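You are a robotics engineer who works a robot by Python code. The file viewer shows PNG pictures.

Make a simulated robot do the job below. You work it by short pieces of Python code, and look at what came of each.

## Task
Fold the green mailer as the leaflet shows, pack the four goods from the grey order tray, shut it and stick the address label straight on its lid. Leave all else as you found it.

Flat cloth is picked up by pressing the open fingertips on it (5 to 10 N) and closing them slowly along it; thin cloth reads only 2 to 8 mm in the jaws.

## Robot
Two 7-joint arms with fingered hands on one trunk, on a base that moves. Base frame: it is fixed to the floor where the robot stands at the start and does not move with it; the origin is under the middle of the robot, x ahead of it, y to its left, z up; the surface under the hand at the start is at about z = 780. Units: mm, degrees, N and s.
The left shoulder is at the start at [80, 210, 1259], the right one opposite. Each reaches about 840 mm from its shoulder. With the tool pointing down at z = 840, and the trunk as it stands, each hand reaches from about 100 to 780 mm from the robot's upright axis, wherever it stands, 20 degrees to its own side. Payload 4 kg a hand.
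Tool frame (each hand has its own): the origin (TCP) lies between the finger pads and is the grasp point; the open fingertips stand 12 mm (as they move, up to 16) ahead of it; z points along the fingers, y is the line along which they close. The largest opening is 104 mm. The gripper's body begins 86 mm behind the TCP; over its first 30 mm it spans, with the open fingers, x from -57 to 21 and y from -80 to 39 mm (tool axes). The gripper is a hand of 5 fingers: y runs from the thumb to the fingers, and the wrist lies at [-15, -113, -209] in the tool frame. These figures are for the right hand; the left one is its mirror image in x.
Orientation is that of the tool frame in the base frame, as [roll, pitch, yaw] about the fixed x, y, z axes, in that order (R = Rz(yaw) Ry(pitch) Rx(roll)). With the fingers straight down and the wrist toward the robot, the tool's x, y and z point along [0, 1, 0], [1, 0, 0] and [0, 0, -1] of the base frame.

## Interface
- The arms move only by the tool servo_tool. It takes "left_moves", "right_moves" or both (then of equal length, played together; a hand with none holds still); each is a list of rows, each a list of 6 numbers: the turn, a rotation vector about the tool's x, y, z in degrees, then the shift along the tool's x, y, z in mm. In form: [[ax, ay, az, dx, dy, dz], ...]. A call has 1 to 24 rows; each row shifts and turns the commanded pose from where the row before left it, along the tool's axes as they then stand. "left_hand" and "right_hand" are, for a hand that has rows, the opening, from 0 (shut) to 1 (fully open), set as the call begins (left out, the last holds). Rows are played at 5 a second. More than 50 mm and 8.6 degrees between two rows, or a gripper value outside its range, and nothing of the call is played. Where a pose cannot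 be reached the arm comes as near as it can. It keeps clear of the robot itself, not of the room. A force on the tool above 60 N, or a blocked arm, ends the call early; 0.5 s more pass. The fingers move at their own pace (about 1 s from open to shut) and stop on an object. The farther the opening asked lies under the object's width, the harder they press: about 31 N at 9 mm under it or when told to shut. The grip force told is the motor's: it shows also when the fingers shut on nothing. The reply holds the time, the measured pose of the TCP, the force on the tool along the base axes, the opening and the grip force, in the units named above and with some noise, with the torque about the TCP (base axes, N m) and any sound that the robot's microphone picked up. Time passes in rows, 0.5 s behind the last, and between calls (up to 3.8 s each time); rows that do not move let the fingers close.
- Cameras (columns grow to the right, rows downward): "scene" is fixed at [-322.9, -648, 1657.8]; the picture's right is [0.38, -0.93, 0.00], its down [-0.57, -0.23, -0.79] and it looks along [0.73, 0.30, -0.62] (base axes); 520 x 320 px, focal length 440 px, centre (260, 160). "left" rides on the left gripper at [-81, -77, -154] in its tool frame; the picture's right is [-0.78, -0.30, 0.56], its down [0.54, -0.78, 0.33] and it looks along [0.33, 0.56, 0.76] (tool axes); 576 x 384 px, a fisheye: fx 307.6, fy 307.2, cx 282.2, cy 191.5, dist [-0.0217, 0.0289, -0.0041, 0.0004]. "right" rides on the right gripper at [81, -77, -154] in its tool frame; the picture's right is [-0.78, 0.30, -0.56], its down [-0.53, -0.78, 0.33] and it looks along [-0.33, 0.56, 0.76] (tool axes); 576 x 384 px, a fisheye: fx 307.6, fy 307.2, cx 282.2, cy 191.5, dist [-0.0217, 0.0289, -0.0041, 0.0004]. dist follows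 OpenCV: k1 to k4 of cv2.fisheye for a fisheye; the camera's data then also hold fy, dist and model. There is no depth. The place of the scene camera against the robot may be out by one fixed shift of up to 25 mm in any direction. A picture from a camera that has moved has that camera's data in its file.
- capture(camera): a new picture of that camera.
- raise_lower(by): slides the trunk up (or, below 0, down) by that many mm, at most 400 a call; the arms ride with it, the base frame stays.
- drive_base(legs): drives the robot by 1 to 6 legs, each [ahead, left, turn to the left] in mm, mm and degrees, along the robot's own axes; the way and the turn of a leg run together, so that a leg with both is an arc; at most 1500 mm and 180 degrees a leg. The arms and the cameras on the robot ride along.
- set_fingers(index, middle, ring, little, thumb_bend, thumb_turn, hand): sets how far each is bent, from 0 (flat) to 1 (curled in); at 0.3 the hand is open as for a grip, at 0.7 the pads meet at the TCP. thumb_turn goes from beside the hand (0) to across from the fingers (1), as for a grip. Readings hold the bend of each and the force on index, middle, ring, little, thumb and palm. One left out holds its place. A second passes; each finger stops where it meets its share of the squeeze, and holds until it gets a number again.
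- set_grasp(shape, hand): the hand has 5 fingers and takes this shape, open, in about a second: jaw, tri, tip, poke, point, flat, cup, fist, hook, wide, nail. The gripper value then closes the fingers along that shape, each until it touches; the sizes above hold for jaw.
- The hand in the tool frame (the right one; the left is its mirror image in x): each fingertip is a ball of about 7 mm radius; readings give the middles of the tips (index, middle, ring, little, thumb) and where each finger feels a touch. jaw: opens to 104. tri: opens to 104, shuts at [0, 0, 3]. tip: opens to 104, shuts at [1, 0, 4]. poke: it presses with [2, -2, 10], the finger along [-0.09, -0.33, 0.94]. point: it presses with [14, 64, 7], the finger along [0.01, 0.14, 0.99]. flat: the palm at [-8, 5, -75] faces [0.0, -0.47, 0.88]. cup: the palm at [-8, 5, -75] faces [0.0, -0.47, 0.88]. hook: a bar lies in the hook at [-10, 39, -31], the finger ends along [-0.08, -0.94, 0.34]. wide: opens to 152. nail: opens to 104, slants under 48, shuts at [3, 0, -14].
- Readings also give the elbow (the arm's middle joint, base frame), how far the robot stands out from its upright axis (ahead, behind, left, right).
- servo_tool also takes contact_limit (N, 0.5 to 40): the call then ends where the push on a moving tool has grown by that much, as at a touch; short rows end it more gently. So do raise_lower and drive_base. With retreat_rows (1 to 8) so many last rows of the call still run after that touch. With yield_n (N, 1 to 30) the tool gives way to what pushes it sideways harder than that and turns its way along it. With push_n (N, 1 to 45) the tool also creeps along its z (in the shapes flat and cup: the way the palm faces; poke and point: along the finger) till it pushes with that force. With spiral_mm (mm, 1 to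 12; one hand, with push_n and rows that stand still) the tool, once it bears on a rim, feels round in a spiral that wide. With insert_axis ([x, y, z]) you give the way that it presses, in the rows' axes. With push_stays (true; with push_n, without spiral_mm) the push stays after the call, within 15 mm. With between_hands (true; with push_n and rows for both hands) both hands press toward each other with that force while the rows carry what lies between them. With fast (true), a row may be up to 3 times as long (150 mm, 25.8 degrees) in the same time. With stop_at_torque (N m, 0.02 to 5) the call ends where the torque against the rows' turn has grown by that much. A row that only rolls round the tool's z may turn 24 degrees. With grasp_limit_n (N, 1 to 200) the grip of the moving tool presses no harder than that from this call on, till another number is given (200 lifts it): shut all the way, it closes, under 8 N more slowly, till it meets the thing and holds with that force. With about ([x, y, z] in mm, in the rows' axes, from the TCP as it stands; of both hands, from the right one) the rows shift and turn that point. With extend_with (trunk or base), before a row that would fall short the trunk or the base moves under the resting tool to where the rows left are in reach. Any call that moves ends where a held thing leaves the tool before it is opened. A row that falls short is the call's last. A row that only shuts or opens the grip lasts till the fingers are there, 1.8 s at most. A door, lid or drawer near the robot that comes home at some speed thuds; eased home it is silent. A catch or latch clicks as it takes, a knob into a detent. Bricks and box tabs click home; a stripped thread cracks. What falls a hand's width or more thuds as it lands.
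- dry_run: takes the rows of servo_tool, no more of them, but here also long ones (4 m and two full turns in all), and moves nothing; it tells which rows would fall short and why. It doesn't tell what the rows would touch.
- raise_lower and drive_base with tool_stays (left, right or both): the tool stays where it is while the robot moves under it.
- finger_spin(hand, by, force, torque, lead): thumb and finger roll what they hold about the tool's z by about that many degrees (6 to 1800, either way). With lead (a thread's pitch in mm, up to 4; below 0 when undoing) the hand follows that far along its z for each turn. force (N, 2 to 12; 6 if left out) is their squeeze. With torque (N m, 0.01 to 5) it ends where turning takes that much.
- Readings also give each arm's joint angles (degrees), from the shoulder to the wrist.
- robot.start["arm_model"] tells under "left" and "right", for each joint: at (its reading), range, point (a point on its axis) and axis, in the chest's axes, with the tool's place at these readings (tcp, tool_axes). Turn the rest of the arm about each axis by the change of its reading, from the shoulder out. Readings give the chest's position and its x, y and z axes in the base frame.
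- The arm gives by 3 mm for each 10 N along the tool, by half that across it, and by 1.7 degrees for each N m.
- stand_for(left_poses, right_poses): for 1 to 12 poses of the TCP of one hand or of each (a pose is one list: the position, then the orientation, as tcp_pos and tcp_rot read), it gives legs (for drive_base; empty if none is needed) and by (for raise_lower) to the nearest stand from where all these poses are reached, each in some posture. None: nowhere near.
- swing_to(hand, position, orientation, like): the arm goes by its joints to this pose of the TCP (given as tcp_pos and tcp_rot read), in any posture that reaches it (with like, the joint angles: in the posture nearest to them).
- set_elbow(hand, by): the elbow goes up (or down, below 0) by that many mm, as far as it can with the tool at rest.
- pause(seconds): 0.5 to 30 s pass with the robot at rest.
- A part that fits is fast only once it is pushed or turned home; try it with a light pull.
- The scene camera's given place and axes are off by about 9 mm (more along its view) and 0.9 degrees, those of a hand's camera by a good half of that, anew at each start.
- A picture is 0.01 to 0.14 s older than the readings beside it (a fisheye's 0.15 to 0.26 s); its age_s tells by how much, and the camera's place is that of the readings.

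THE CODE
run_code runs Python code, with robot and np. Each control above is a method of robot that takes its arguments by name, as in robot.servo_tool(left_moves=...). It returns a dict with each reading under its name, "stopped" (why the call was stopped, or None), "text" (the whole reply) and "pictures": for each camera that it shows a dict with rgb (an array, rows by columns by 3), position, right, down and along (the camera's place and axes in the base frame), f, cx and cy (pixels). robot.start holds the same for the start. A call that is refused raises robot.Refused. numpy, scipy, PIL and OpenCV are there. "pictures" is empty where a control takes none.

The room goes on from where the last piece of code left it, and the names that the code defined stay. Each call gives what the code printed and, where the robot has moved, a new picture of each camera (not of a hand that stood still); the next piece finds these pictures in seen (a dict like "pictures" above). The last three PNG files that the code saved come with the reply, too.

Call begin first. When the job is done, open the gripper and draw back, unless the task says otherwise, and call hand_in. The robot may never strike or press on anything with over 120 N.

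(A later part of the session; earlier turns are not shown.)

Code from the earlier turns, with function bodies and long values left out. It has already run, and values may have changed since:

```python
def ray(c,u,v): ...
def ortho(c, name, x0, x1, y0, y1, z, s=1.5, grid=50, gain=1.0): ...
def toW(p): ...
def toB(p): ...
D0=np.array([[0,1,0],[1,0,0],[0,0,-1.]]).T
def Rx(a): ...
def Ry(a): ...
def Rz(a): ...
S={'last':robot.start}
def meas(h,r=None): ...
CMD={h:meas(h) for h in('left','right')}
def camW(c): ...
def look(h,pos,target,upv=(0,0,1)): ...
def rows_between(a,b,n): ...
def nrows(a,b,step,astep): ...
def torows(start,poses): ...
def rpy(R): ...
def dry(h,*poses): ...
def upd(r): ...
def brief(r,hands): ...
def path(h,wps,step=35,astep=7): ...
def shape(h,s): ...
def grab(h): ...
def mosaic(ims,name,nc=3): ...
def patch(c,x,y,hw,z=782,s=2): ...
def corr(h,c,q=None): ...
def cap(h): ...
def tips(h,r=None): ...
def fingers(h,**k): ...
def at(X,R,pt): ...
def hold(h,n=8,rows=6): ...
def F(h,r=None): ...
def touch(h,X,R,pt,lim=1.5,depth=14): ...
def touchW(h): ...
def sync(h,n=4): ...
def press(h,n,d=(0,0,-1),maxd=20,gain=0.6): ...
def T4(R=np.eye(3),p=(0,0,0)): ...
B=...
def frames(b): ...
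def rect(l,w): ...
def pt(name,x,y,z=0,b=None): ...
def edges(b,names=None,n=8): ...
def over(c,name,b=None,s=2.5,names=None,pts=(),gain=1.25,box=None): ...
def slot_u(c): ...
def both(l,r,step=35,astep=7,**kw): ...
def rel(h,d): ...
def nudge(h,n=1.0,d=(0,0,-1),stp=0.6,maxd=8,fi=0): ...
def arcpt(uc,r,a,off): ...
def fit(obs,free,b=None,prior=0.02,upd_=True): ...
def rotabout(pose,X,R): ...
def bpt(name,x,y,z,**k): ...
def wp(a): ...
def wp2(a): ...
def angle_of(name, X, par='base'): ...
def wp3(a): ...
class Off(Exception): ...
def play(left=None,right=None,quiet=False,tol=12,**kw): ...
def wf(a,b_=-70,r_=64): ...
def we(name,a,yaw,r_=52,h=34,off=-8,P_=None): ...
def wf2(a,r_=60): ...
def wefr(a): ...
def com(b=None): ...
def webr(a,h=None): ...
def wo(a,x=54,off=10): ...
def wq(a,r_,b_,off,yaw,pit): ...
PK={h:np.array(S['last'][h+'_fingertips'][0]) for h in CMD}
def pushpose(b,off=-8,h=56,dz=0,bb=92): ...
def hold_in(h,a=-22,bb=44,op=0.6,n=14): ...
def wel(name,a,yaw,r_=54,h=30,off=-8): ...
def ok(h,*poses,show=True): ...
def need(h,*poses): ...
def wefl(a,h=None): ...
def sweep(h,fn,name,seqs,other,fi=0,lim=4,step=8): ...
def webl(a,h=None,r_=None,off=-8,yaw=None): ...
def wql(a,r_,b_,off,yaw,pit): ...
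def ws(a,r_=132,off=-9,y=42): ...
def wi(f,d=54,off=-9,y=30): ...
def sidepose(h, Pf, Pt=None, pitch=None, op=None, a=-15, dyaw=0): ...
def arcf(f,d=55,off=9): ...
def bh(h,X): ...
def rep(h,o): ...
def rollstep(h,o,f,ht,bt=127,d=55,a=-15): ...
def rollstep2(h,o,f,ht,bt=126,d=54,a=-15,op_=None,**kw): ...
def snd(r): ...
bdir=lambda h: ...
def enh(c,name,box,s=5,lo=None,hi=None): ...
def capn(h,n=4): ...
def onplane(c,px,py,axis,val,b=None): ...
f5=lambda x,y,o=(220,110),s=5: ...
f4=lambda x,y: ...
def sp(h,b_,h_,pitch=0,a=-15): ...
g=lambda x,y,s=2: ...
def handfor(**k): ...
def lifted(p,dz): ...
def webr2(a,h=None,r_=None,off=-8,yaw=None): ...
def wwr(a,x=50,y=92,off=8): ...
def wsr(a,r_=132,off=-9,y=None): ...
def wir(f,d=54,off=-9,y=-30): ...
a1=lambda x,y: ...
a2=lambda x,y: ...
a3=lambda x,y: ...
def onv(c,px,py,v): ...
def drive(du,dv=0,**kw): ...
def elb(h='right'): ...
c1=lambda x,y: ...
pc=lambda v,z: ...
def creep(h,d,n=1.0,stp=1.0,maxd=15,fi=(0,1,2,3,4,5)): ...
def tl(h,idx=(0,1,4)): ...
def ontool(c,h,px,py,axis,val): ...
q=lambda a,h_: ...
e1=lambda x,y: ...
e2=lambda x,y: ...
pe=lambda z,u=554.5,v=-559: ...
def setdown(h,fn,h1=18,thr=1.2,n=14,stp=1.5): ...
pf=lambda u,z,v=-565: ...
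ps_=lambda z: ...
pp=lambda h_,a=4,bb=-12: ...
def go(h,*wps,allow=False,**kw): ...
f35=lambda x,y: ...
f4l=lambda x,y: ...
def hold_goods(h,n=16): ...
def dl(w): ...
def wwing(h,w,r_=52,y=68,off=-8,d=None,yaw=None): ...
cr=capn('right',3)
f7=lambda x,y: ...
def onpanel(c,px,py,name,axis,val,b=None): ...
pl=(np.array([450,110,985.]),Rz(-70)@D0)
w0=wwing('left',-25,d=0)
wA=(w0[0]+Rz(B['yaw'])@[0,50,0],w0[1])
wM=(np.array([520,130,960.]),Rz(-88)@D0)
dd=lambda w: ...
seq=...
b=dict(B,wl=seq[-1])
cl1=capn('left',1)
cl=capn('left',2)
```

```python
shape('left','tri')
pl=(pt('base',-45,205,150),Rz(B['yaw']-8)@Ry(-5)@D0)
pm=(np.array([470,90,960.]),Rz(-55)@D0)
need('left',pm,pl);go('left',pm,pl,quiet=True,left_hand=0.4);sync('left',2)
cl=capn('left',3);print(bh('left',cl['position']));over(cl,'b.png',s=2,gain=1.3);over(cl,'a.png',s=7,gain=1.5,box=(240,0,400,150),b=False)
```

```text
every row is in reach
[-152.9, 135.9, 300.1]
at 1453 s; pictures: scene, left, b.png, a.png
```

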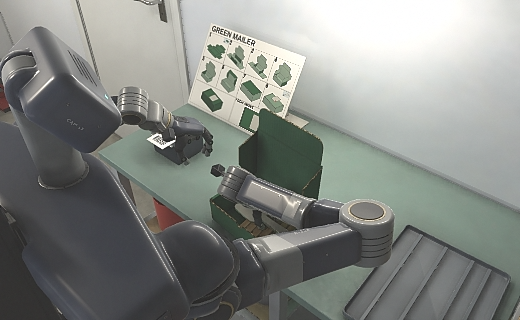

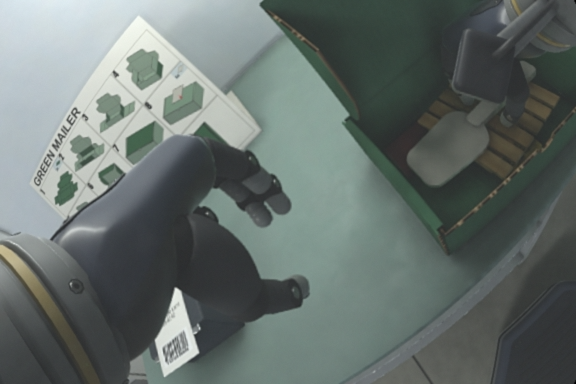

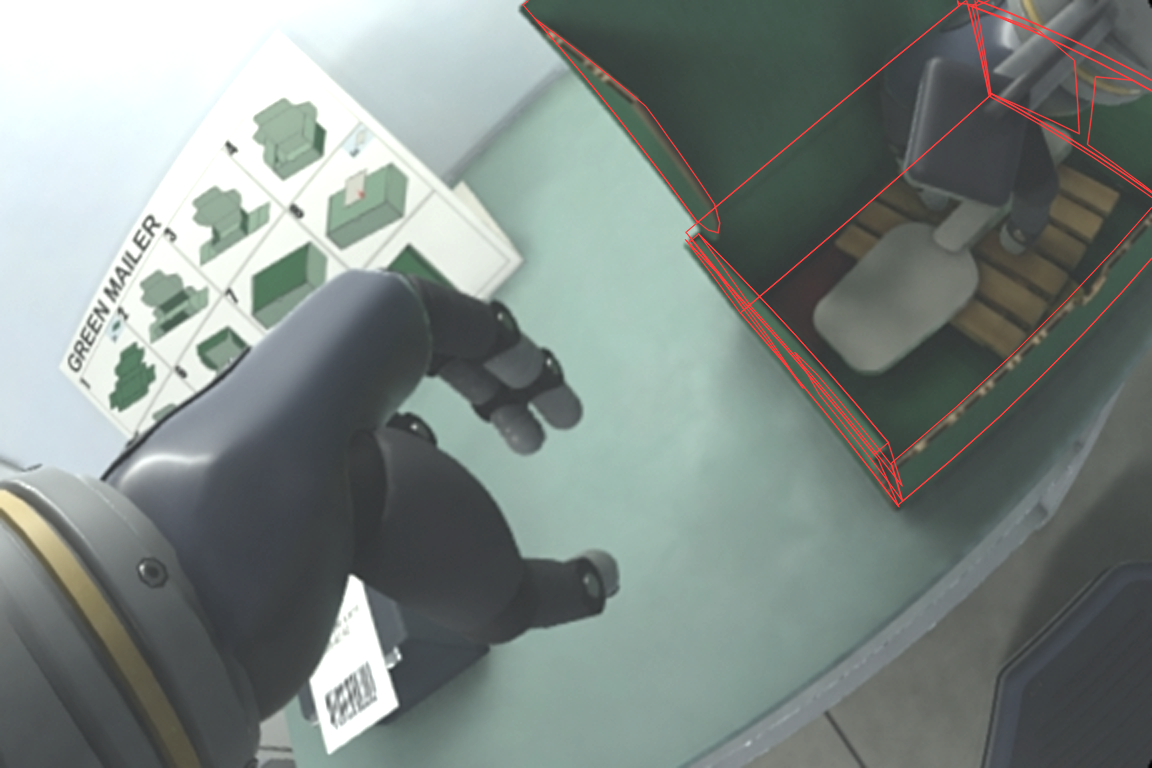

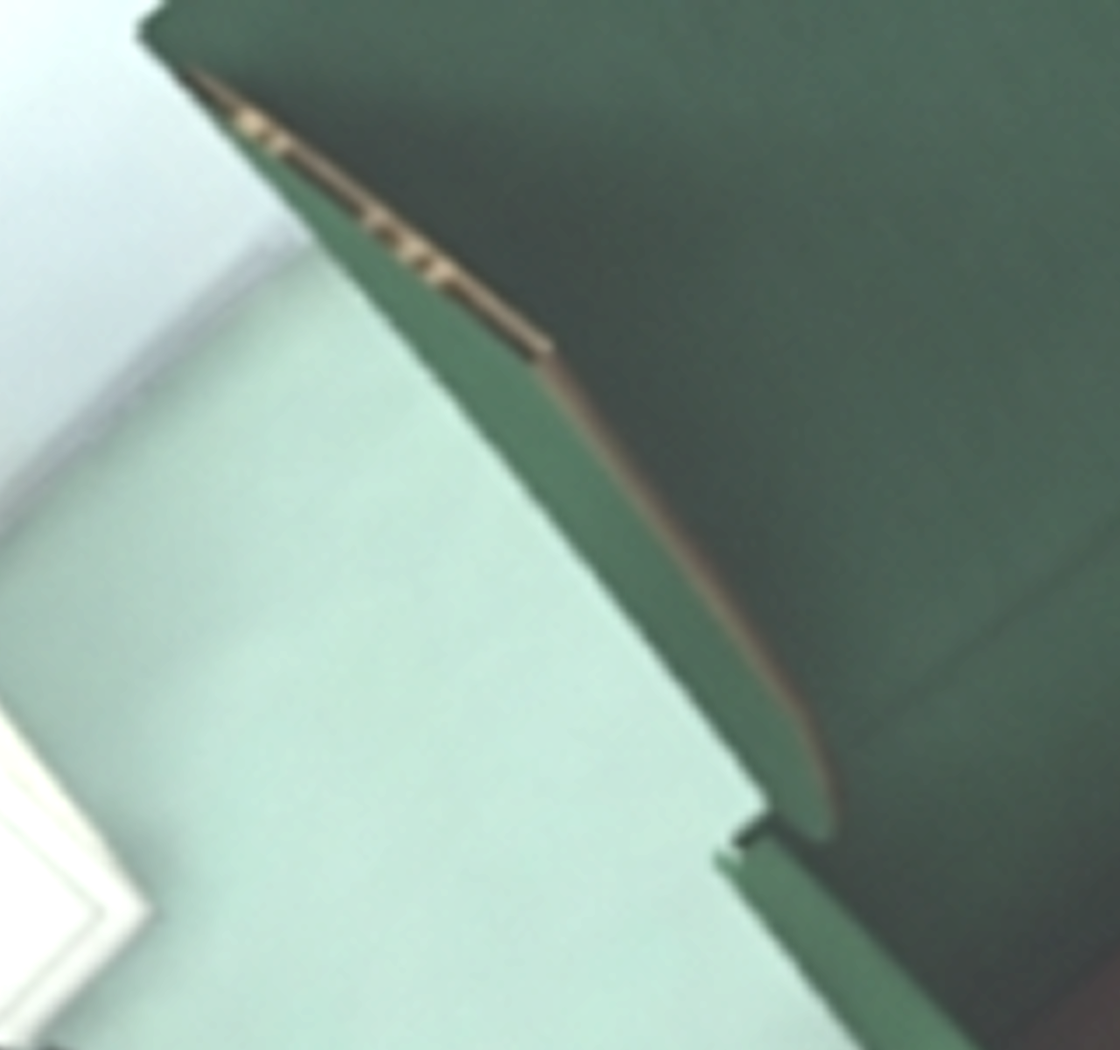

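```python
f7=lambda x,y:f5(x,y,(240,0),7)
print('wing tip corner',onpanel(cl,*f7(543,355),'lid',2,65),'wing edge',onpanel(cl,*f7(700,572),'lid',2,65),'low',onpanel(cl,*f7(835,810),'lid',2,25))
print('lid edge',[onpanel(cl,*f7(*q_),'lid',2,-1) for q_ in[(770,805),(560,545),(320,250),(138,35)]])
print('spine in',[onplane(cl,*f7(*q_),2,77) for q_ in[(975,1045),(790,845)]],'out',[onplane(cl,*f7(*q_),2,76) for q_ in[(862,1045),(713,858)]])
```

```text
wing tip corner [122.9 107.2  65. ] wing edge [ 91.8 107.3  65. ] low [ 10.9 103.8  25. ]
lid edge [array([ -6.5, 107.7,  -1. ]), array([ 56.3, 109.3,  -1. ]), array([112.4, 109.2,  -1. ]), array([147.9, 108.7,  -1. ])]
spine in [array([ 16.8, 111.6,  77. ]), array([ 65.7, 110.7,  77. ])] out [array([ 29.7, 122.6,  76. ]), array([ 74.9, 120.2,  76. ])]
at 1453 s; pictures: none, as the robot has not moved
```

```python
B['wl']=90.5;d=Rz(B['yaw'])@[0,1.2,0];B['u']+=d[0];B['v']+=d[1]
def unhold(h,d=(-15,0,115)):
    CMD[h]=meas(h)
    r=go(h,rel(h,[0,0,20]),step=10,quiet=True,allow=True)
    go(h,rel(h,d),step=15,quiet=True)
unhold('right',(-25,0,110))
go('right',(np.array([420,-215,960.]),Rz(B['yaw'])@D0),quiet=True)
drive(-80,0);print(sync('right',2),sync('left',1))
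LAM=lambda:B['back']+B['lid']-90
def wt(th,lam=None,r_=52,pitch=None,bb=-10):
    lam=LAM() if lam is None else lam
    X=bpt('tuck',r_,bb,0,tuck=th,lid=90+lam-B['back'])
    return at(X,Rz(B['yaw'])@Ry(-(np.interp(th,[0,45,95],[0,48,70])+0 if pitch is None else pitch))@D0,[0,0,3.5])
t0=wt(0);tA=(t0[0]+[0,0,45],t0[1]);tB=(tA[0]+[-150,0,10],t0[1])
ok('right',tB,tA,t0,*[wt(t,5) for t in (15,30,45,60,75,92)])
RL=Rz(B['yaw'])@Ry(-18)@Rz(-90)@D0
gl=lambda h_:at(pt('base',-32-0.33*(h_-42),114.5,h_),RL,[0,0,3.5])
ok('left',gl(130),gl(42))
cl=capn('left',2);cr=capn('right',2);over(cl,'a.png',s=2,gain=1.3);over(cr,'b.png',s=2,gain=1.3)
```

```text
base [ -41.2 -185.5] -19.6
[-0.5 -0.1  0.2] [-0.4 -0.1  0.2]
every row is in reach
every row is in reach
at 1460 s; pictures: scene, right, left, a.png, b.png
```

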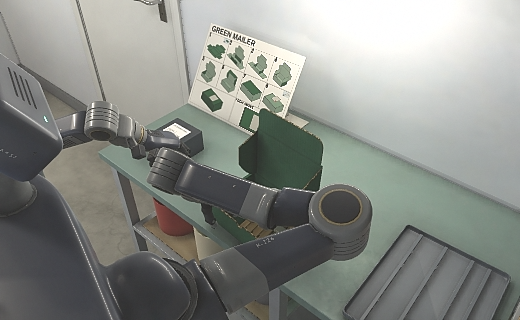

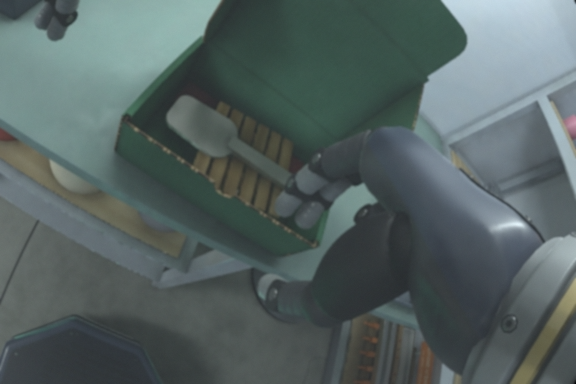

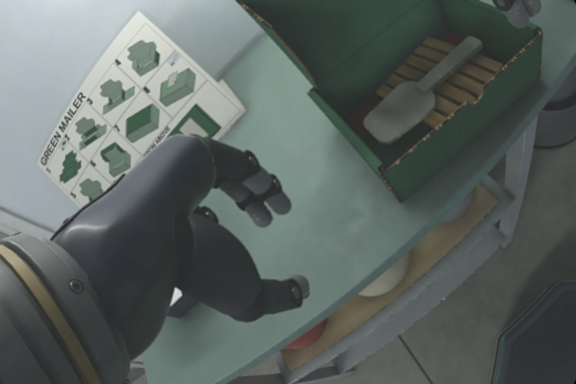

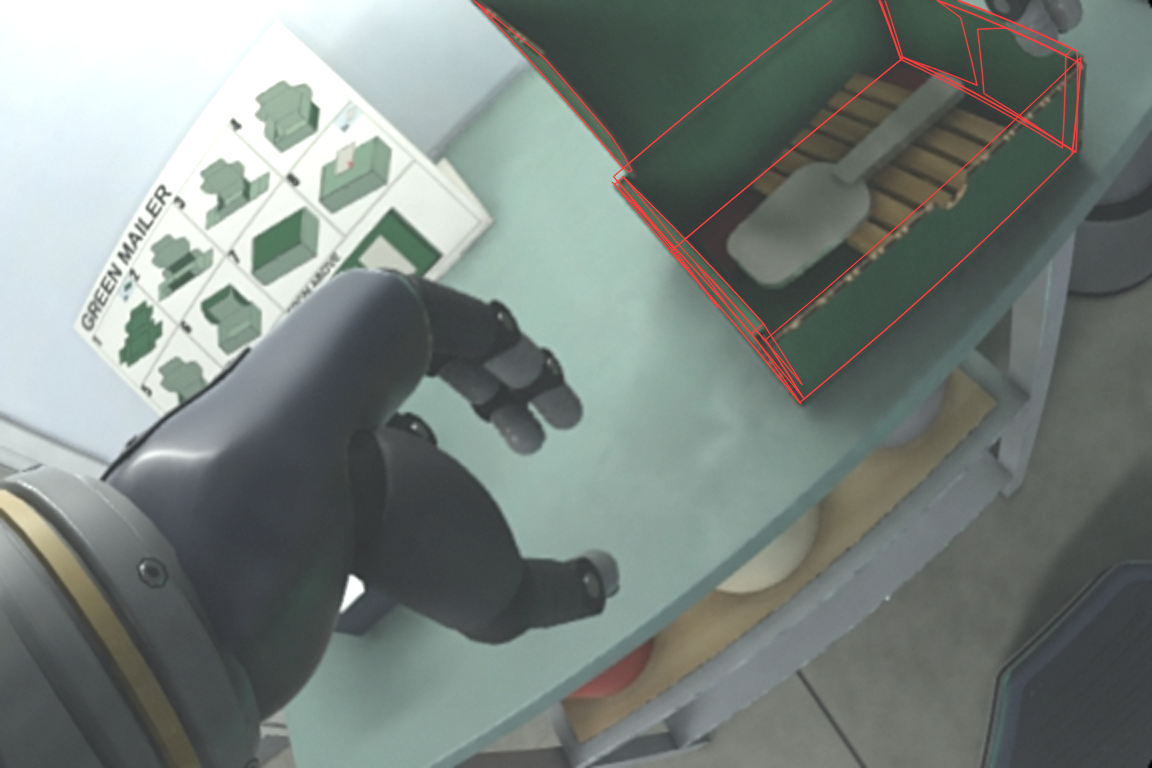

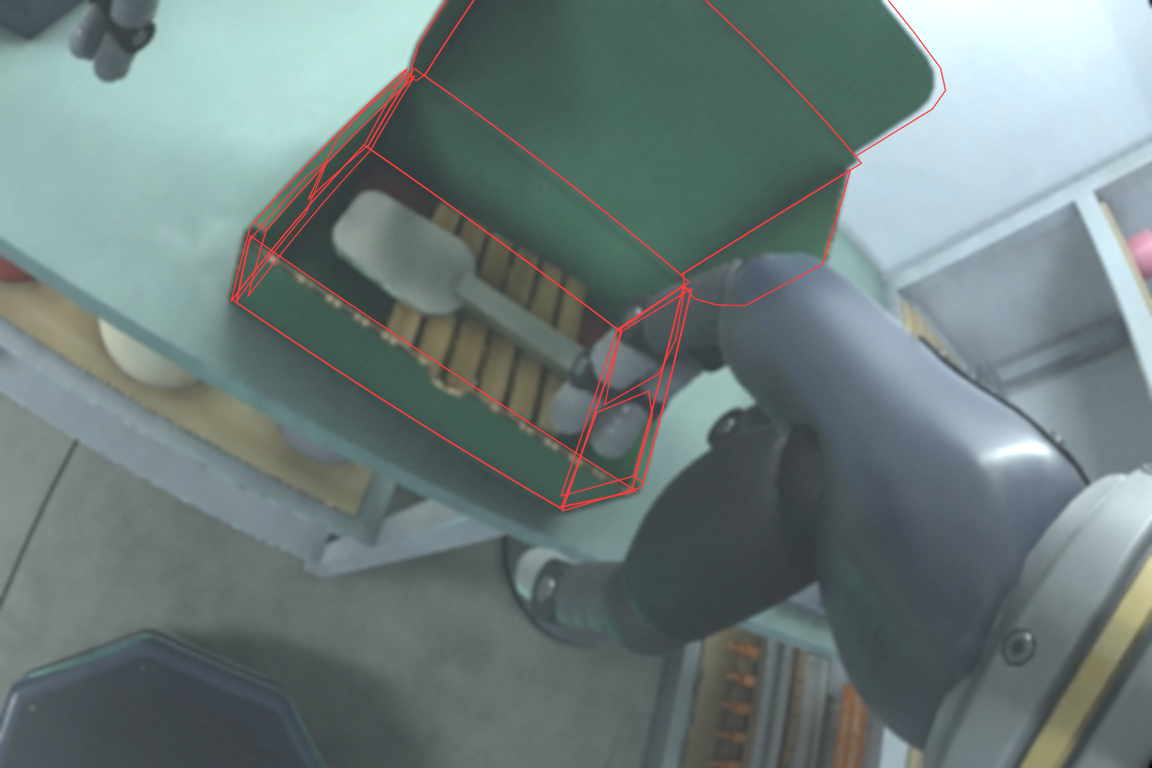

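```python
shape('left','jaw');play(left=[CMD['left']]*3,left_hand=0.35,quiet=True)
go('left',(gl(130)[0]+[-10,50,10],Rz(-60)@Ry(-5)@D0),gl(130),quiet=True);sync('left',2)
r=go('left',gl(95),gl(42),step=10,quiet=True,contact_limit=3)
r=play(left=[CMD['left']]*5,left_hand=0.0,grasp_limit_n=16,quiet=True);snd(r);rep('left','right')
press('left',6)
t0=wt(0,r_=48);tA=(t0[0]+[0,0,45],t0[1]);tB=(tA[0]+[-150,0,10],t0[1])
go('right',tB,tA,quiet=True,right_hand=0.45);print(sync('right',2),elb())
r=go('right',t0,step=8,quiet=True,contact_limit=2.5)
cr=capn('right',2);over(cr,'b.png',s=2,gain=1.2)
```

```text
ff [7.3, 3.7, 1.1, 1.8, 14.0, 0.1] w 5.4 touch [[-36.5, 110.7, 41.3], [-20.5, 110.9, 46.1], [-6.3, 110.7, 55.3], [4.3, 110.7, 71.9], [-32.1, 120.8, 44.3]] F [-0.8 -0.3  0.8] [-0.3 -0.2  0.6]
press left 3.6 [-0.3  1.2  6.6] [8.5, 3.9, 0.8, 1.6, 16.0, 0.0]
[-1.1 -0.  -0.1] [ 318. -467. 1194.]
at 1486 s; pictures: scene, right, left, b.png
```

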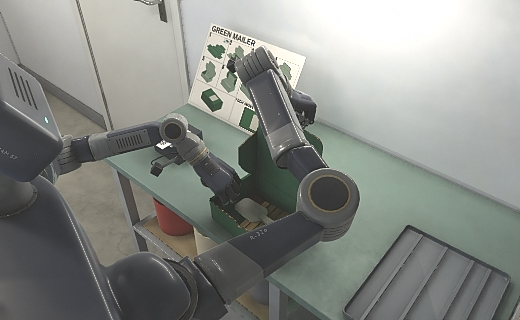

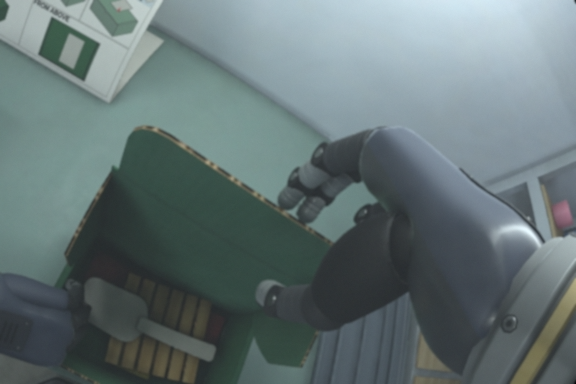

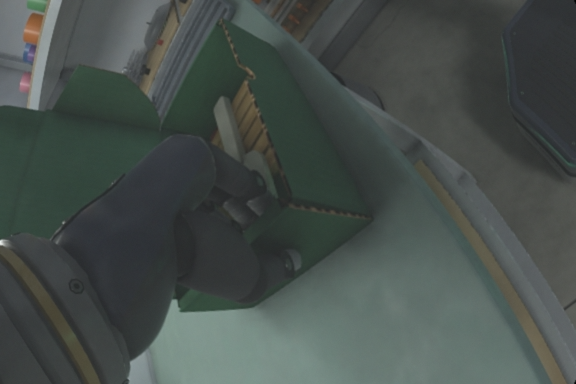

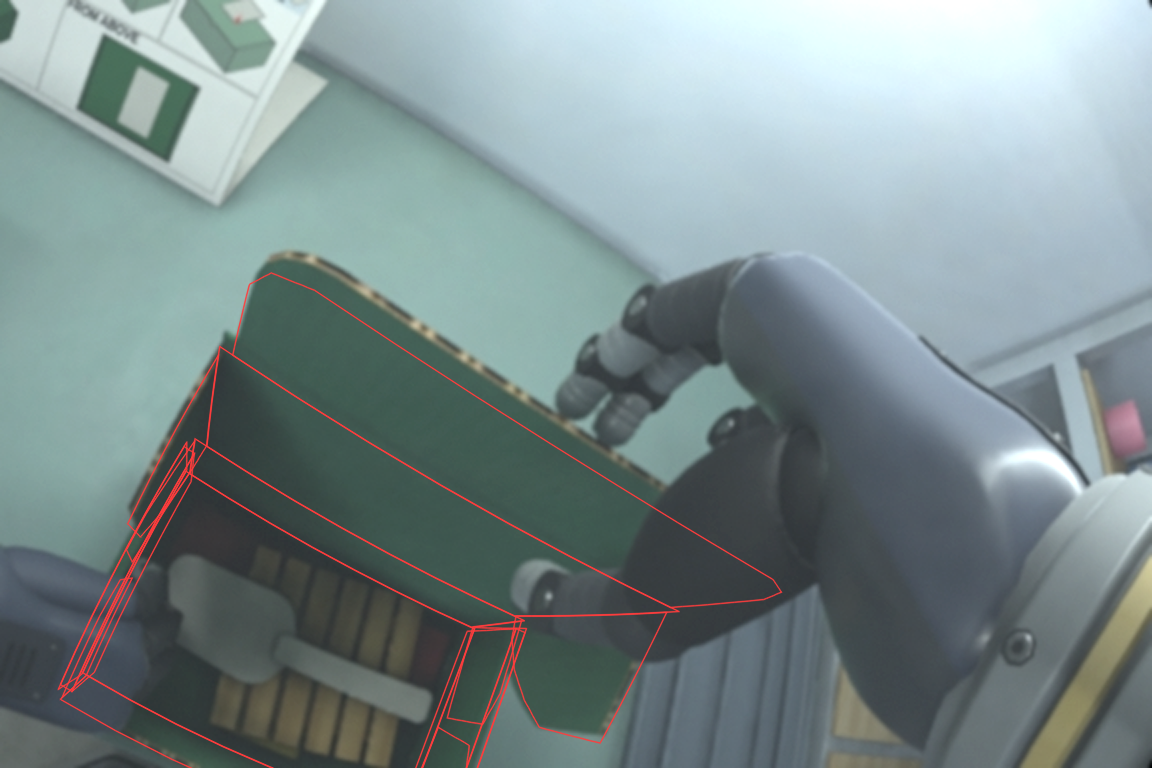

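```python
r=play(right=[CMD['right']]*5,right_hand=0.0,grasp_limit_n=28,quiet=True);rep('right','left')
for th,lam in [(8,2),(16,3),(25,4),(35,5),(45,5)]:
    go('right',wt(th,lam,r_=48),step=6,astep=3,quiet=True);print(th,end='');r=rep('right','left')
    if np.linalg.norm(F('right'))>12: break
b=dict(B,tuck=th,lid=90+lam-B['back'])
cl=capn('left',1);cr=capn('right',2);over(cl,'a.png',b=b,s=1.6,gain=1.3);over(cr,'b.png',b=b,s=2,gain=1.2)
```

```text
ff [11.0, 14.9, 0.0, 0.0, 25.5, 0.0] w 0.2 touch [[82.0, 4.1, 272.7], [80.4, 18.2, 271.8], None, None, [77.2, 8.3, 271.8]] F [1.2 2.4 0.2] [-0.7 -0.   6. ]
8 ff [11.9, 15.3, 0.0, 0.0, 27.1, 0.0] w 0.2 touch [[71.9, 3.4, 273.0], [71.7, 16.9, 273.0], None, None, [69.0, 9.2, 271.9]] F [ 0.7  1.6 -0.5] [ 1.  -0.8  6.4]
16 ff [12.6, 15.0, 0.1, 0.0, 27.2, 0.0] w 0.2 touch [[60.5, 3.4, 272.5], [59.8, 18.0, 272.8], None, None, [57.5, 9.2, 271.5]] F [0.8 2.9 0.5] [ 1.2 -0.9  7. ]
25 ff [11.0, 16.3, 0.0, 0.0, 26.3, 0.1] w 0.2 touch [[50.0, 0.4, 272.0], [50.7, 18.8, 272.6], None, None, [47.1, 10.9, 270.3]] F [0.4 1.2 2.7] [1.3 0.9 7.1]
35 ff [10.7, 17.3, 0.0, 0.0, 26.8, 0.1] w 0.2 touch [[41.1, 2.9, 268.4], [40.9, 19.5, 269.6], None, None, [37.9, 10.9, 266.3]] F [-1.2  3.5  9.1] [ 1.2 -1.7  7.1]
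45 ff [18.7, 15.9, 0.0, 0.0, 31.6, 0.0] w 0.2 touch [[34.4, -0.1, 265.2], [35.1, 20.6, 266.1], None, None, [31.4, 10.7, 262.4]] F [-2.3 -1.1 12.4] [1.9 0.3 5.5]
at 1499 s; pictures: scene, right, a.png, b.png
```

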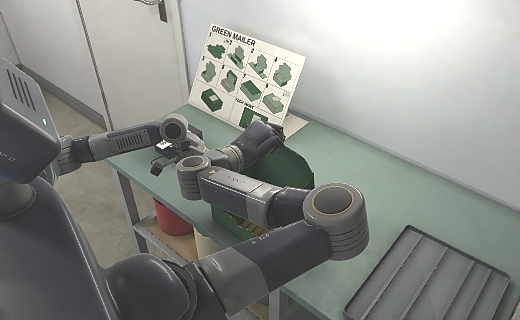

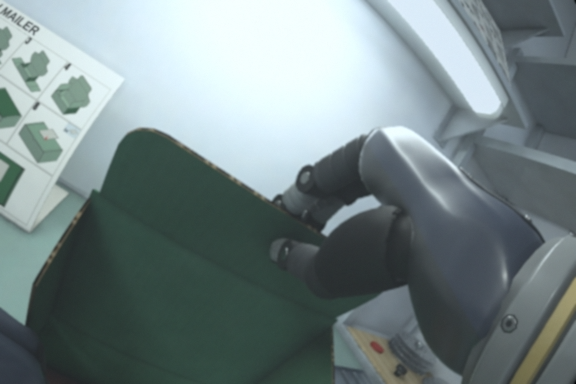

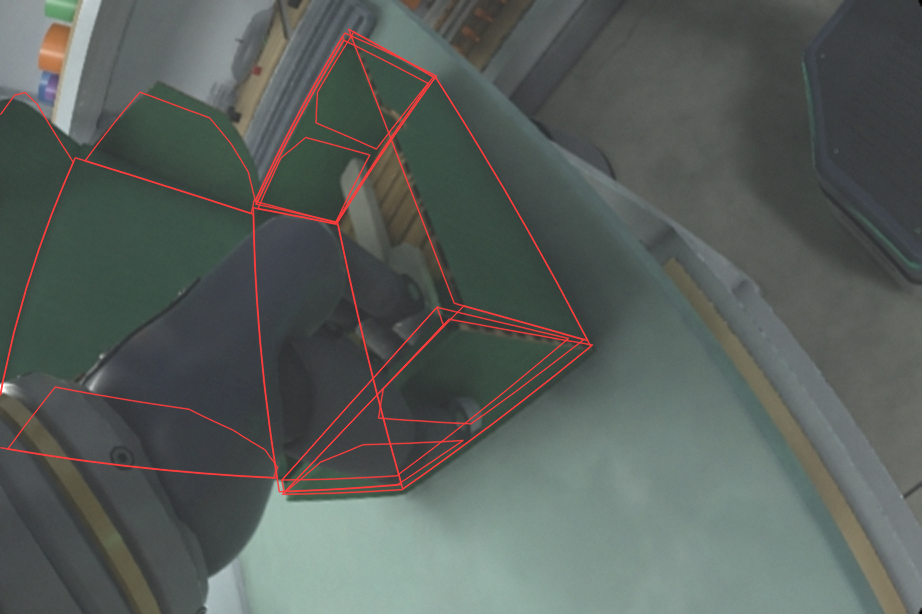

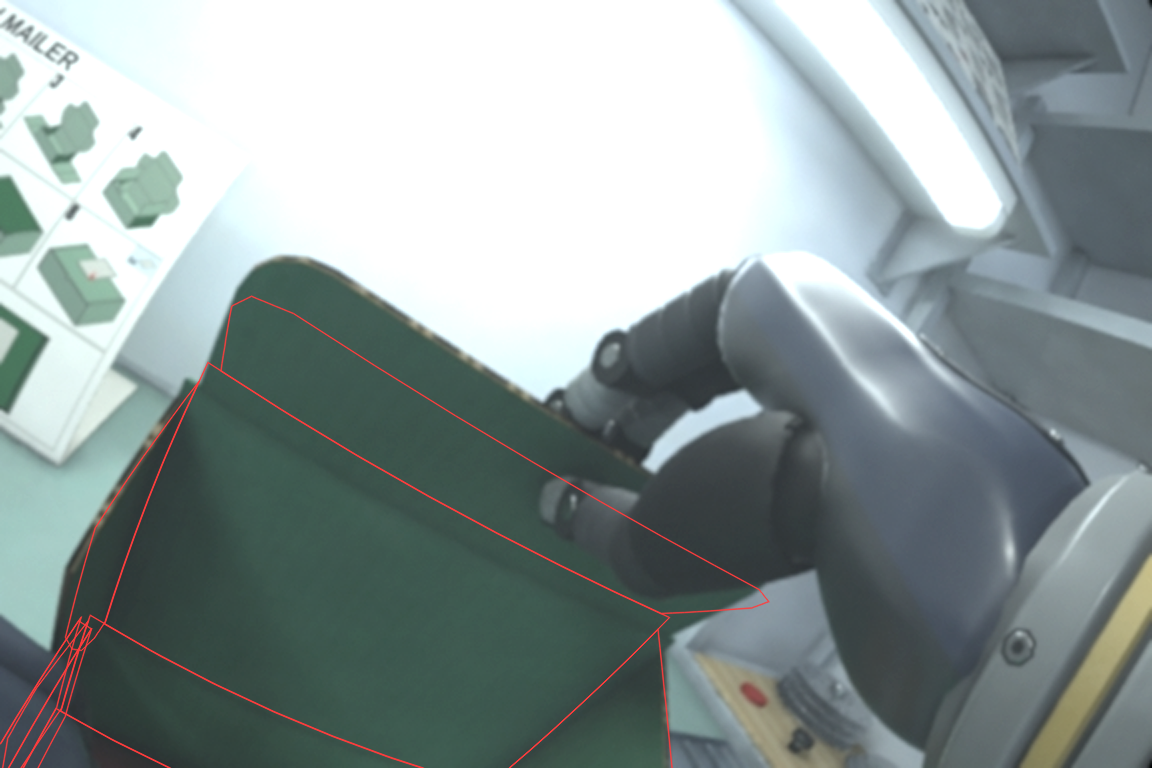

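```python
f16=lambda x,y:g(x,y,1.6)
obs=[(cr,'lid',149,107.5,*g(187,380)),(cr,'lid',149,-107.5,*g(674,640)),(cl,'wr',65,119,*f16(157,82)),(cr,'wl',65,-119,*g(70,572))]
b=fit(obs,['lid','back'],b=dict(b,z=781),upd_=False,prior=0.1)
for q_ in [(330,272),(430,332),(530,397),(640,465)]:
    print([ (x,onpanel(cr,*g(*q_),'tuck',0,x,b=dict(b,tuck=t))[2]) for t in (20,30,40) for x in (66,)])
print(angle_of.__name__,[np.round(np.linalg.inv(frames(dict(b,tuck=0))['tuck'])@np.r_[x,1],1) for x in touchW('right') if x])
print(S['last']['right_torque'],S['last']['right_fingertips'],elb())
```

```text
{'lid': 16.2, 'back': 84.9} res [ 0.  0.  2.  1.  0.  0.  1. -0.]
[(66, np.float64(-5.8)), (66, np.float64(-15.5)), (66, np.float64(-24.6))]
[(66, np.float64(-7.5)), (66, np.float64(-16.9)), (66, np.float64(-25.9))]
[(66, np.float64(-7.3)), (66, np.float64(-16.8)), (66, np.float64(-25.7))]
[(66, np.float64(-8.0)), (66, np.float64(-17.4)), (66, np.float64(-26.2))]
angle_of [array([47.3,  0.1, 10.8,  1. ]), array([ 48. , -20.6,   9.9,   1. ]), array([ 45.1, -10.7,  14.3,   1. ])]
[0.03, 0.01, -0.06] [[11.8, 6.2, 4.0], [-9.8, 7.6, 4.5], [-25.1, -3.7, -65.8], [-37.1, -6.2, -70.6], [1.7, -3.3, 1.2]] [ 314. -499. 1162.]
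at 1499 s; pictures: none, as the robot has not moved
```

```python
def tuckstate():
    X=np.mean([x for x in touchW('right') if x],0);q=bh('left',X)
    H0=np.array([76+76*np.cos(np.radians(85)),76*np.sin(np.radians(85))]);d=np.array([q[0],q[2]])-H0;L=np.hypot(*d)
    c=np.clip((L*L-149**2-47**2)/(2*149*47),-1,1);th=np.degrees(np.arccos(c));lam=np.degrees(np.arctan2(-d[0],d[1])-np.arctan2(47*np.sin(np.radians(th)),149+47*c))
    return round(th),round(lam)
for th,lam,pi in [(49,5,48),(53,5,49),(57,5,51),(62,5,54)]:
    go('right',wt(th,lam,r_=48,pitch=pi),step=3,astep=3,quiet=True);print(th,end='');r=rep('right','left');print('   ',tuckstate())
    if np.linalg.norm(F('right'))>22: break
b=dict(B,tuck=th,lid=90+lam-B['back'])
cl=capn('left',1);cr=capn('right',2);over(cl,'a.png',b=b,s=1.6,gain=1.3);over(cr,'b.png',b=b,s=2,gain=1.2)
```

```text
49 ff [15.0, 17.6, 0.0, 0.0, 28.2, 0.0] w 0.2 touch [[32.5, 0.8, 264.9], [31.7, 19.5, 265.7], None, None, [29.4, 9.4, 263.0]] F [-3.9  0.2 15.4] [ 1.8 -1.1  5.8]
    (8, 13)
53 ff [14.8, 18.7, 0.0, 0.0, 27.7, 0.1] w 0.4 touch [[27.7, 0.6, 261.2], [29.7, 19.0, 263.2], None, None, [26.1, 9.5, 258.7]] F [-4.1  0.5 14.5] [ 1.6 -1.3  5.6]
    (23, 11)
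57 ff [14.6, 17.4, 0.0, 0.0, 25.7, 0.0] w 0.8 touch [[25.9, 1.3, 257.0], [25.8, 18.2, 256.6], None, None, [23.7, 9.1, 256.6]] F [-1.8  1.2 10.2] [ 1.3 -1.7  5.6]
    (34, 10)
62 ff [14.3, 17.1, 0.1, 0.0, 25.1, 0.0] w 0.4 touch [[23.6, 1.9, 250.8], [25.4, 18.7, 249.8], None, None, [22.1, 8.5, 248.8]] F [-2.2  0.8  8.9] [ 1.7 -1.7  5.7]
    (48, 8)
at 1504 s; pictures: scene, right, a.png, b.png
```

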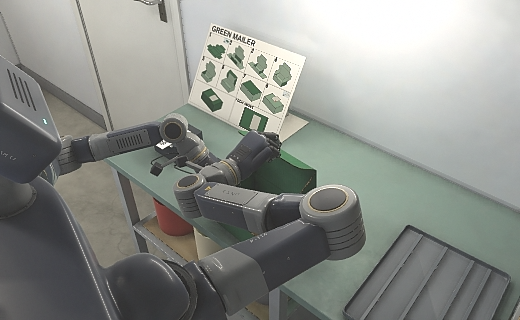

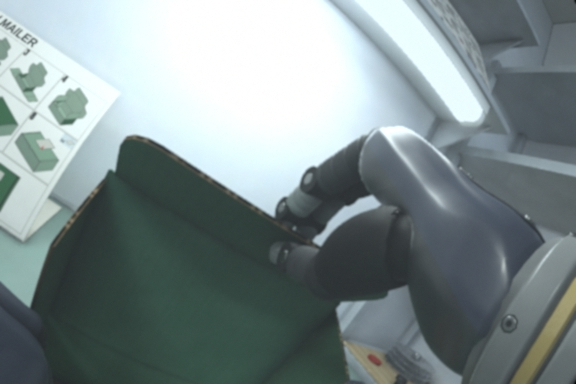

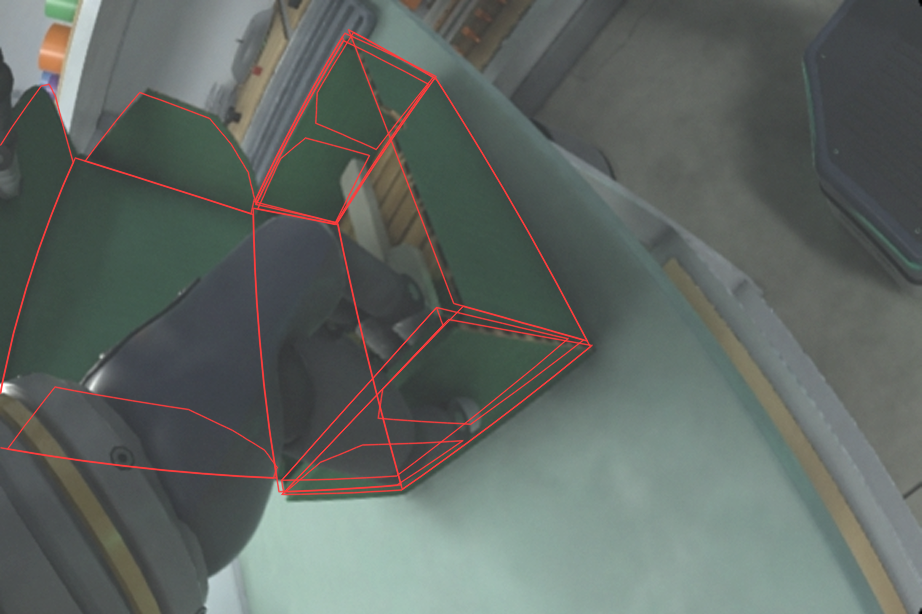

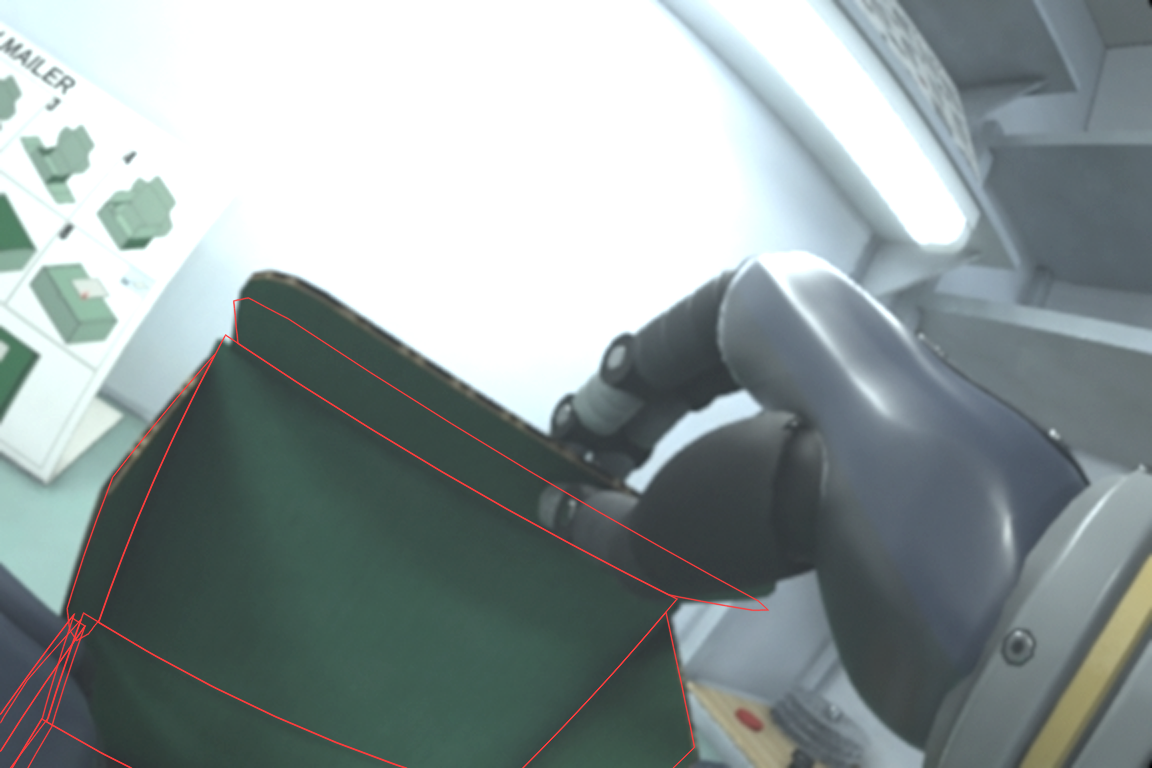

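```python
need('right',wt(80,4,r_=48,pitch=68),wt(103,3,r_=48,pitch=78))
for th,lam,pi in [(70,5,61),(78,4,67),(86,4,72),(94,3,76),(101,3,78)]:
    go('right',wt(th,lam,r_=48,pitch=pi),step=4,astep=3,quiet=True);print(th,end='');r=rep('right','left');ts=tuckstate();print('   ',ts,elb())
    if np.linalg.norm(F('right'))>18 or ts[0]>=93: break
b=dict(B,tuck=ts[0],lid=90+ts[1]-B['back'])
cl=capn('left',1);cr=capn('right',2);over(cl,'a.png',b=b,s=1.6,gain=1.3);over(cr,'b.png',b=b,s=2,gain=1.2)
```

```text
every row is in reach
70 ff [13.8, 17.1, 0.0, 0.1, 24.6, 0.1] w 0.1 touch [[23.1, 2.6, 242.4], [22.0, 19.4, 244.6], None, None, [19.8, 10.4, 241.0]] F [-1.9  0.8  7.2] [ 1.4 -1.8  5.7]
    (59, 7) [ 328. -480. 1143.]
78 ff [13.6, 14.9, 0.0, 0.0, 22.7, 0.0] w 0.0 touch [[23.6, 1.2, 237.0], [22.9, 18.2, 237.1], None, None, [20.9, 9.4, 235.0]] F [-1.4  1.5  5.7] [ 1.6 -1.9  5.7]
    (69, 6) [ 327. -469. 1129.]
86 ff [13.7, 16.3, 0.0, 0.0, 23.5, 0.0] w 0.0 touch [[24.0, 2.4, 230.9], [27.5, 16.5, 230.0], None, None, [20.6, 9.4, 226.1]] F [-2.2 -0.7  6.5] [ 2.  -1.2  6. ]
    (80, 5) [ 331. -464. 1110.]
94 ff [13.8, 17.6, 0.1, 0.0, 23.8, 0.0] w 0.0 touch [[27.9, 2.1, 224.2], [32.3, 16.5, 224.9], None, None, [25.4, 10.1, 221.0]] F [-1.2  0.2  7.1] [ 1.5 -1.1  5.9]
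    (89, 3) [ 329. -465. 1091.]
101 ff [15.4, 21.4, 0.0, 0.0, 26.3, 0.0] w 0.0 touch [[28.6, 1.2, 220.2], [33.3, 15.5, 219.3], None, None, [21.9, 11.1, 215.1]] F [-1.1  0.7 11. ] [ 1.8 -1.4  5.2]
    (95, 3) [ 325. -468. 1072.]
at 1511 s; pictures: scene, right, a.png, b.png
```

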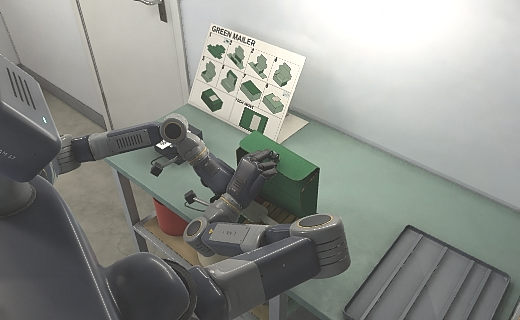

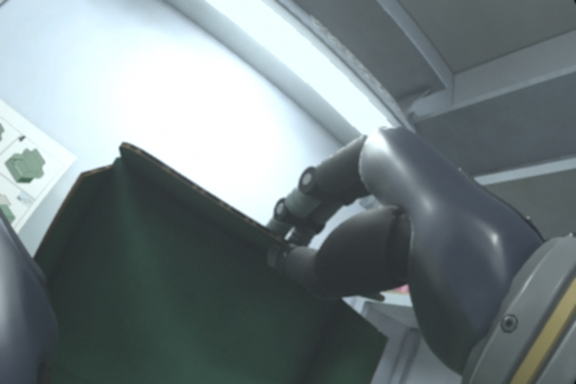

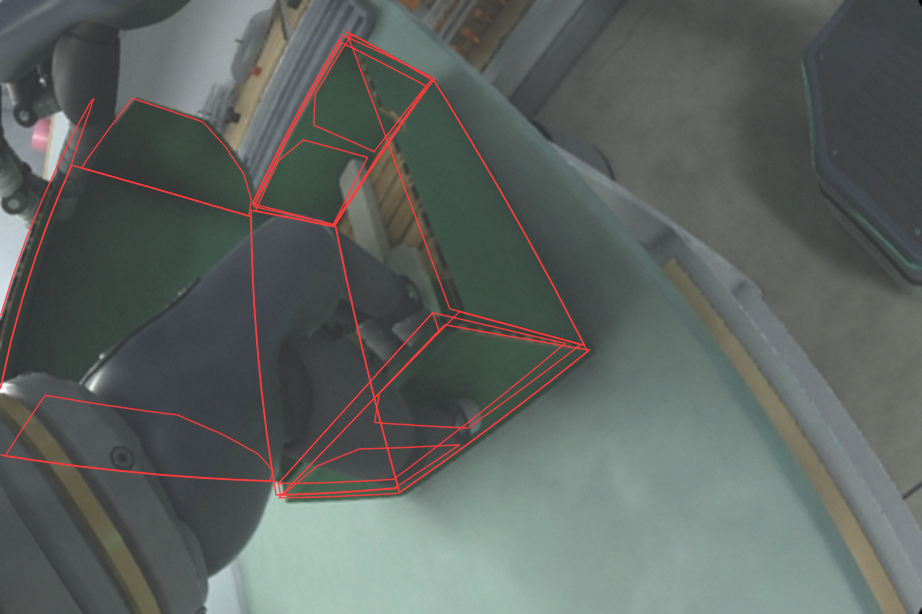

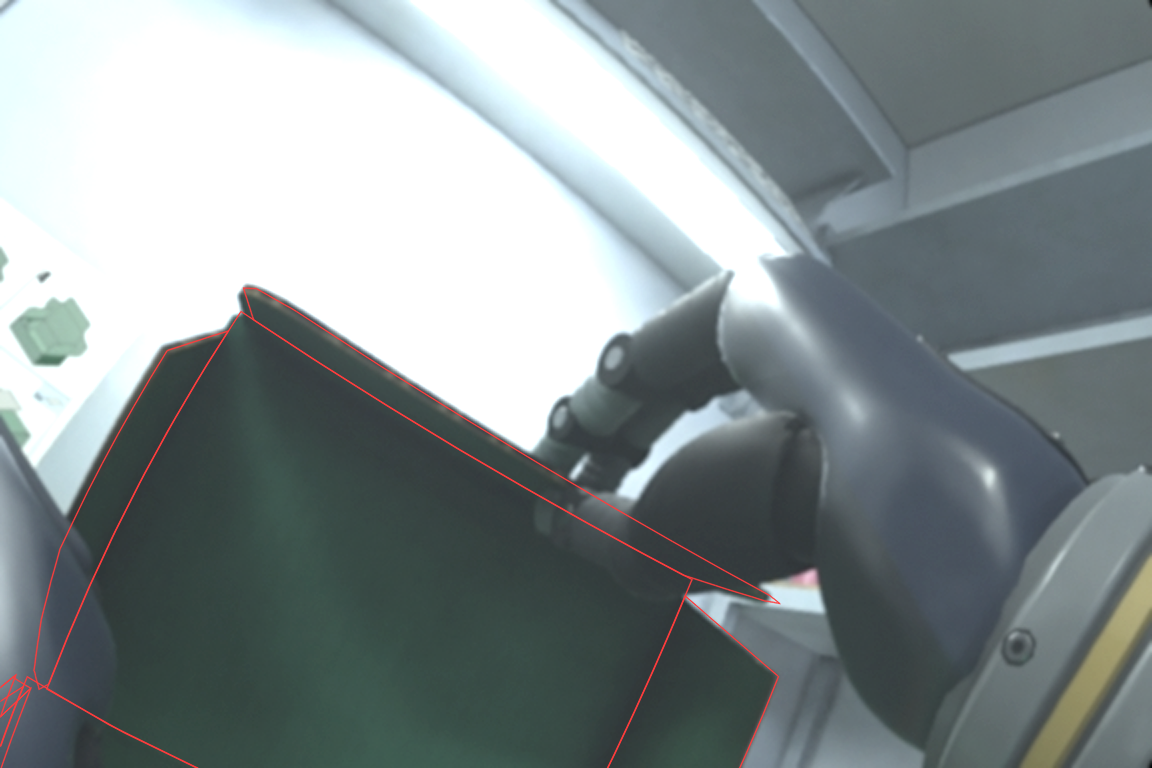

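```python
for th,lam,pi in [(88,3,72),(76,3,66),(66,3,62)]:
    go('right',wt(th,lam,r_=48,pitch=pi),step=5,astep=4,quiet=True);print(th,end='');r=rep('right','left');print('   ',tuckstate())
r=play(right=[CMD['right']]*4,right_hand=0.5,quiet=True)
p,R=CMD['right'];go('right',(p-R[:,2]*50,R),step=12,quiet=True,allow=True)
p,R=CMD['right'];pr=(pt('base',-110,-215,225),Rz(B['yaw']+45)@Ry(-25)@D0);pm=(pt('base',-90,-40,280),Rz(B['yaw']+5)@Ry(-50)@D0)
need('right',pm,pr);go('right',pm,pr,quiet=True);sync('right',2);print(elb())
B['tuck']=62
cl=capn('left',1);cr=capn('right',2);over(cl,'a.png',s=1.6,gain=1.3);over(cr,'b.png',s=2,gain=1.2)
```

```text
88 ff [13.3, 16.1, 0.0, 0.1, 25.2, 0.0] w 0.0 touch [[26.1, 1.6, 228.1], [29.6, 16.5, 228.6], None, None, [22.7, 9.9, 224.4]] F [-1.   2.2  5.7] [ 0.7 -1.9  5.6]
    (83, 4)
76 ff [13.3, 13.3, 0.0, 0.0, 24.8, 0.0] w 0.0 touch [[29.2, 2.9, 236.0], [30.2, 18.7, 235.9], None, None, [26.7, 10.1, 234.1]] F [-0.2  2.1  2.5] [ 1.4 -1.8  6.3]
    (74, 3)
66 ff [12.8, 13.5, 0.1, 0.1, 25.5, 0.0] w 0.0 touch [[30.6, 3.2, 243.6], [32.0, 18.4, 241.9], None, None, [28.2, 10.6, 240.7]] F [0.1 2.2 0.8] [ 0.8 -1.5  5.4]
    (65, 3)
right hand would fall short: row 2 (row 2: the arm would meet the robot's body; short by 135.0 mm and 34.0 degrees; another posture of the arm reaches the last pose; with extend_with the robot looks for a place from which the rows are in reach)
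Traceback (most recent call last):
  File "code185", line 6, in <module>
    need('right',pm,pr);go('right',pm,pr,quiet=True);sync('right',2);print(elb())
    ~~~~^^^^^^^^^^^^^^^
  File "code85", line 7, in need
    if not ok(h,*poses): raise Off('not reachable')
                         ^^^^^^^^^^^^^^^^^^^^^^^^^^
Off: not reachable
at 1520 s; pictures: scene, right
```

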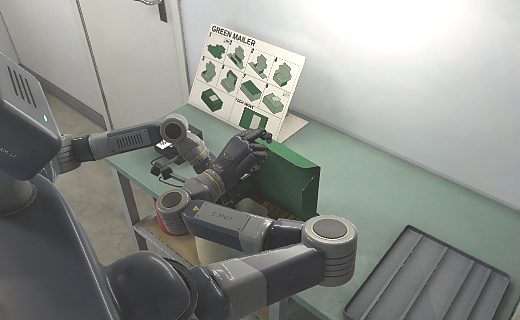

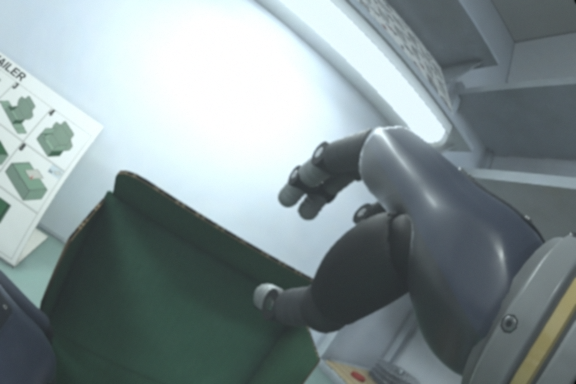

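```python
B['tuck']=62;B['lid']=6;B['back']=85.5
p,R=CMD['right']
pa=(p+[0,0,50],Rz(B['yaw'])@Ry(-35)@D0);pb=(pt('base',10,30,300),Rz(B['yaw'])@Ry(5)@D0)
need('right',pa,pb);go('right',pa,pb,quiet=True,right_hand=1.0)
play(left=[rel('left',[0,0,3])]*2,quiet=True)
r=play(left=[CMD['left']]*3,left_hand=0.35,quiet=True);snd(r);CMD['left']=meas('left')
go('left',gl(70),step=10,quiet=True,allow=True);go('left',gl(115),step=15,quiet=True)
RK=Rz(B['yaw']-90)@Ry(-40)@D0
pk=lambda h_,bb=117.5,a=-5:at(pt('base',a,bb,h_),RK,PK['left'])
pm=(gl(125)[0]+Rz(B['yaw'])@[0,70,0],RL)
need('left',pm,pk(125,160),pk(84));go('left',pm,pk(125,160),quiet=True)
shape('left','poke');print(S['last']['left_fingertips']);print(sync('left',2),sync('right',1))
go('left',pk(100),step=15,quiet=True)
p,R=CMD['left'];print('wrist',p+R@[15,-113,-209],elb('left'))
cl=capn('left',2);cr=capn('right',2);over(cl,'a.png',s=2,gain=1.3);over(cr,'b.png',s=2,gain=1.2)
```

```text
every row is in reach
every row is in reach
[[-2.5, 3.8, 4.6], [8.7, -3.7, -41.5], [25.6, -7.0, -48.9], [38.1, -9.3, -56.3], [-11.1, 1.0, -39.8]]
[0.3 1.5 2.6] [1.1 0.8 0.7]
wrist [528.9 140.  971.6] [226. 189. 951.]
at 1534 s; pictures: scene, right, left, a.png, b.png
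```

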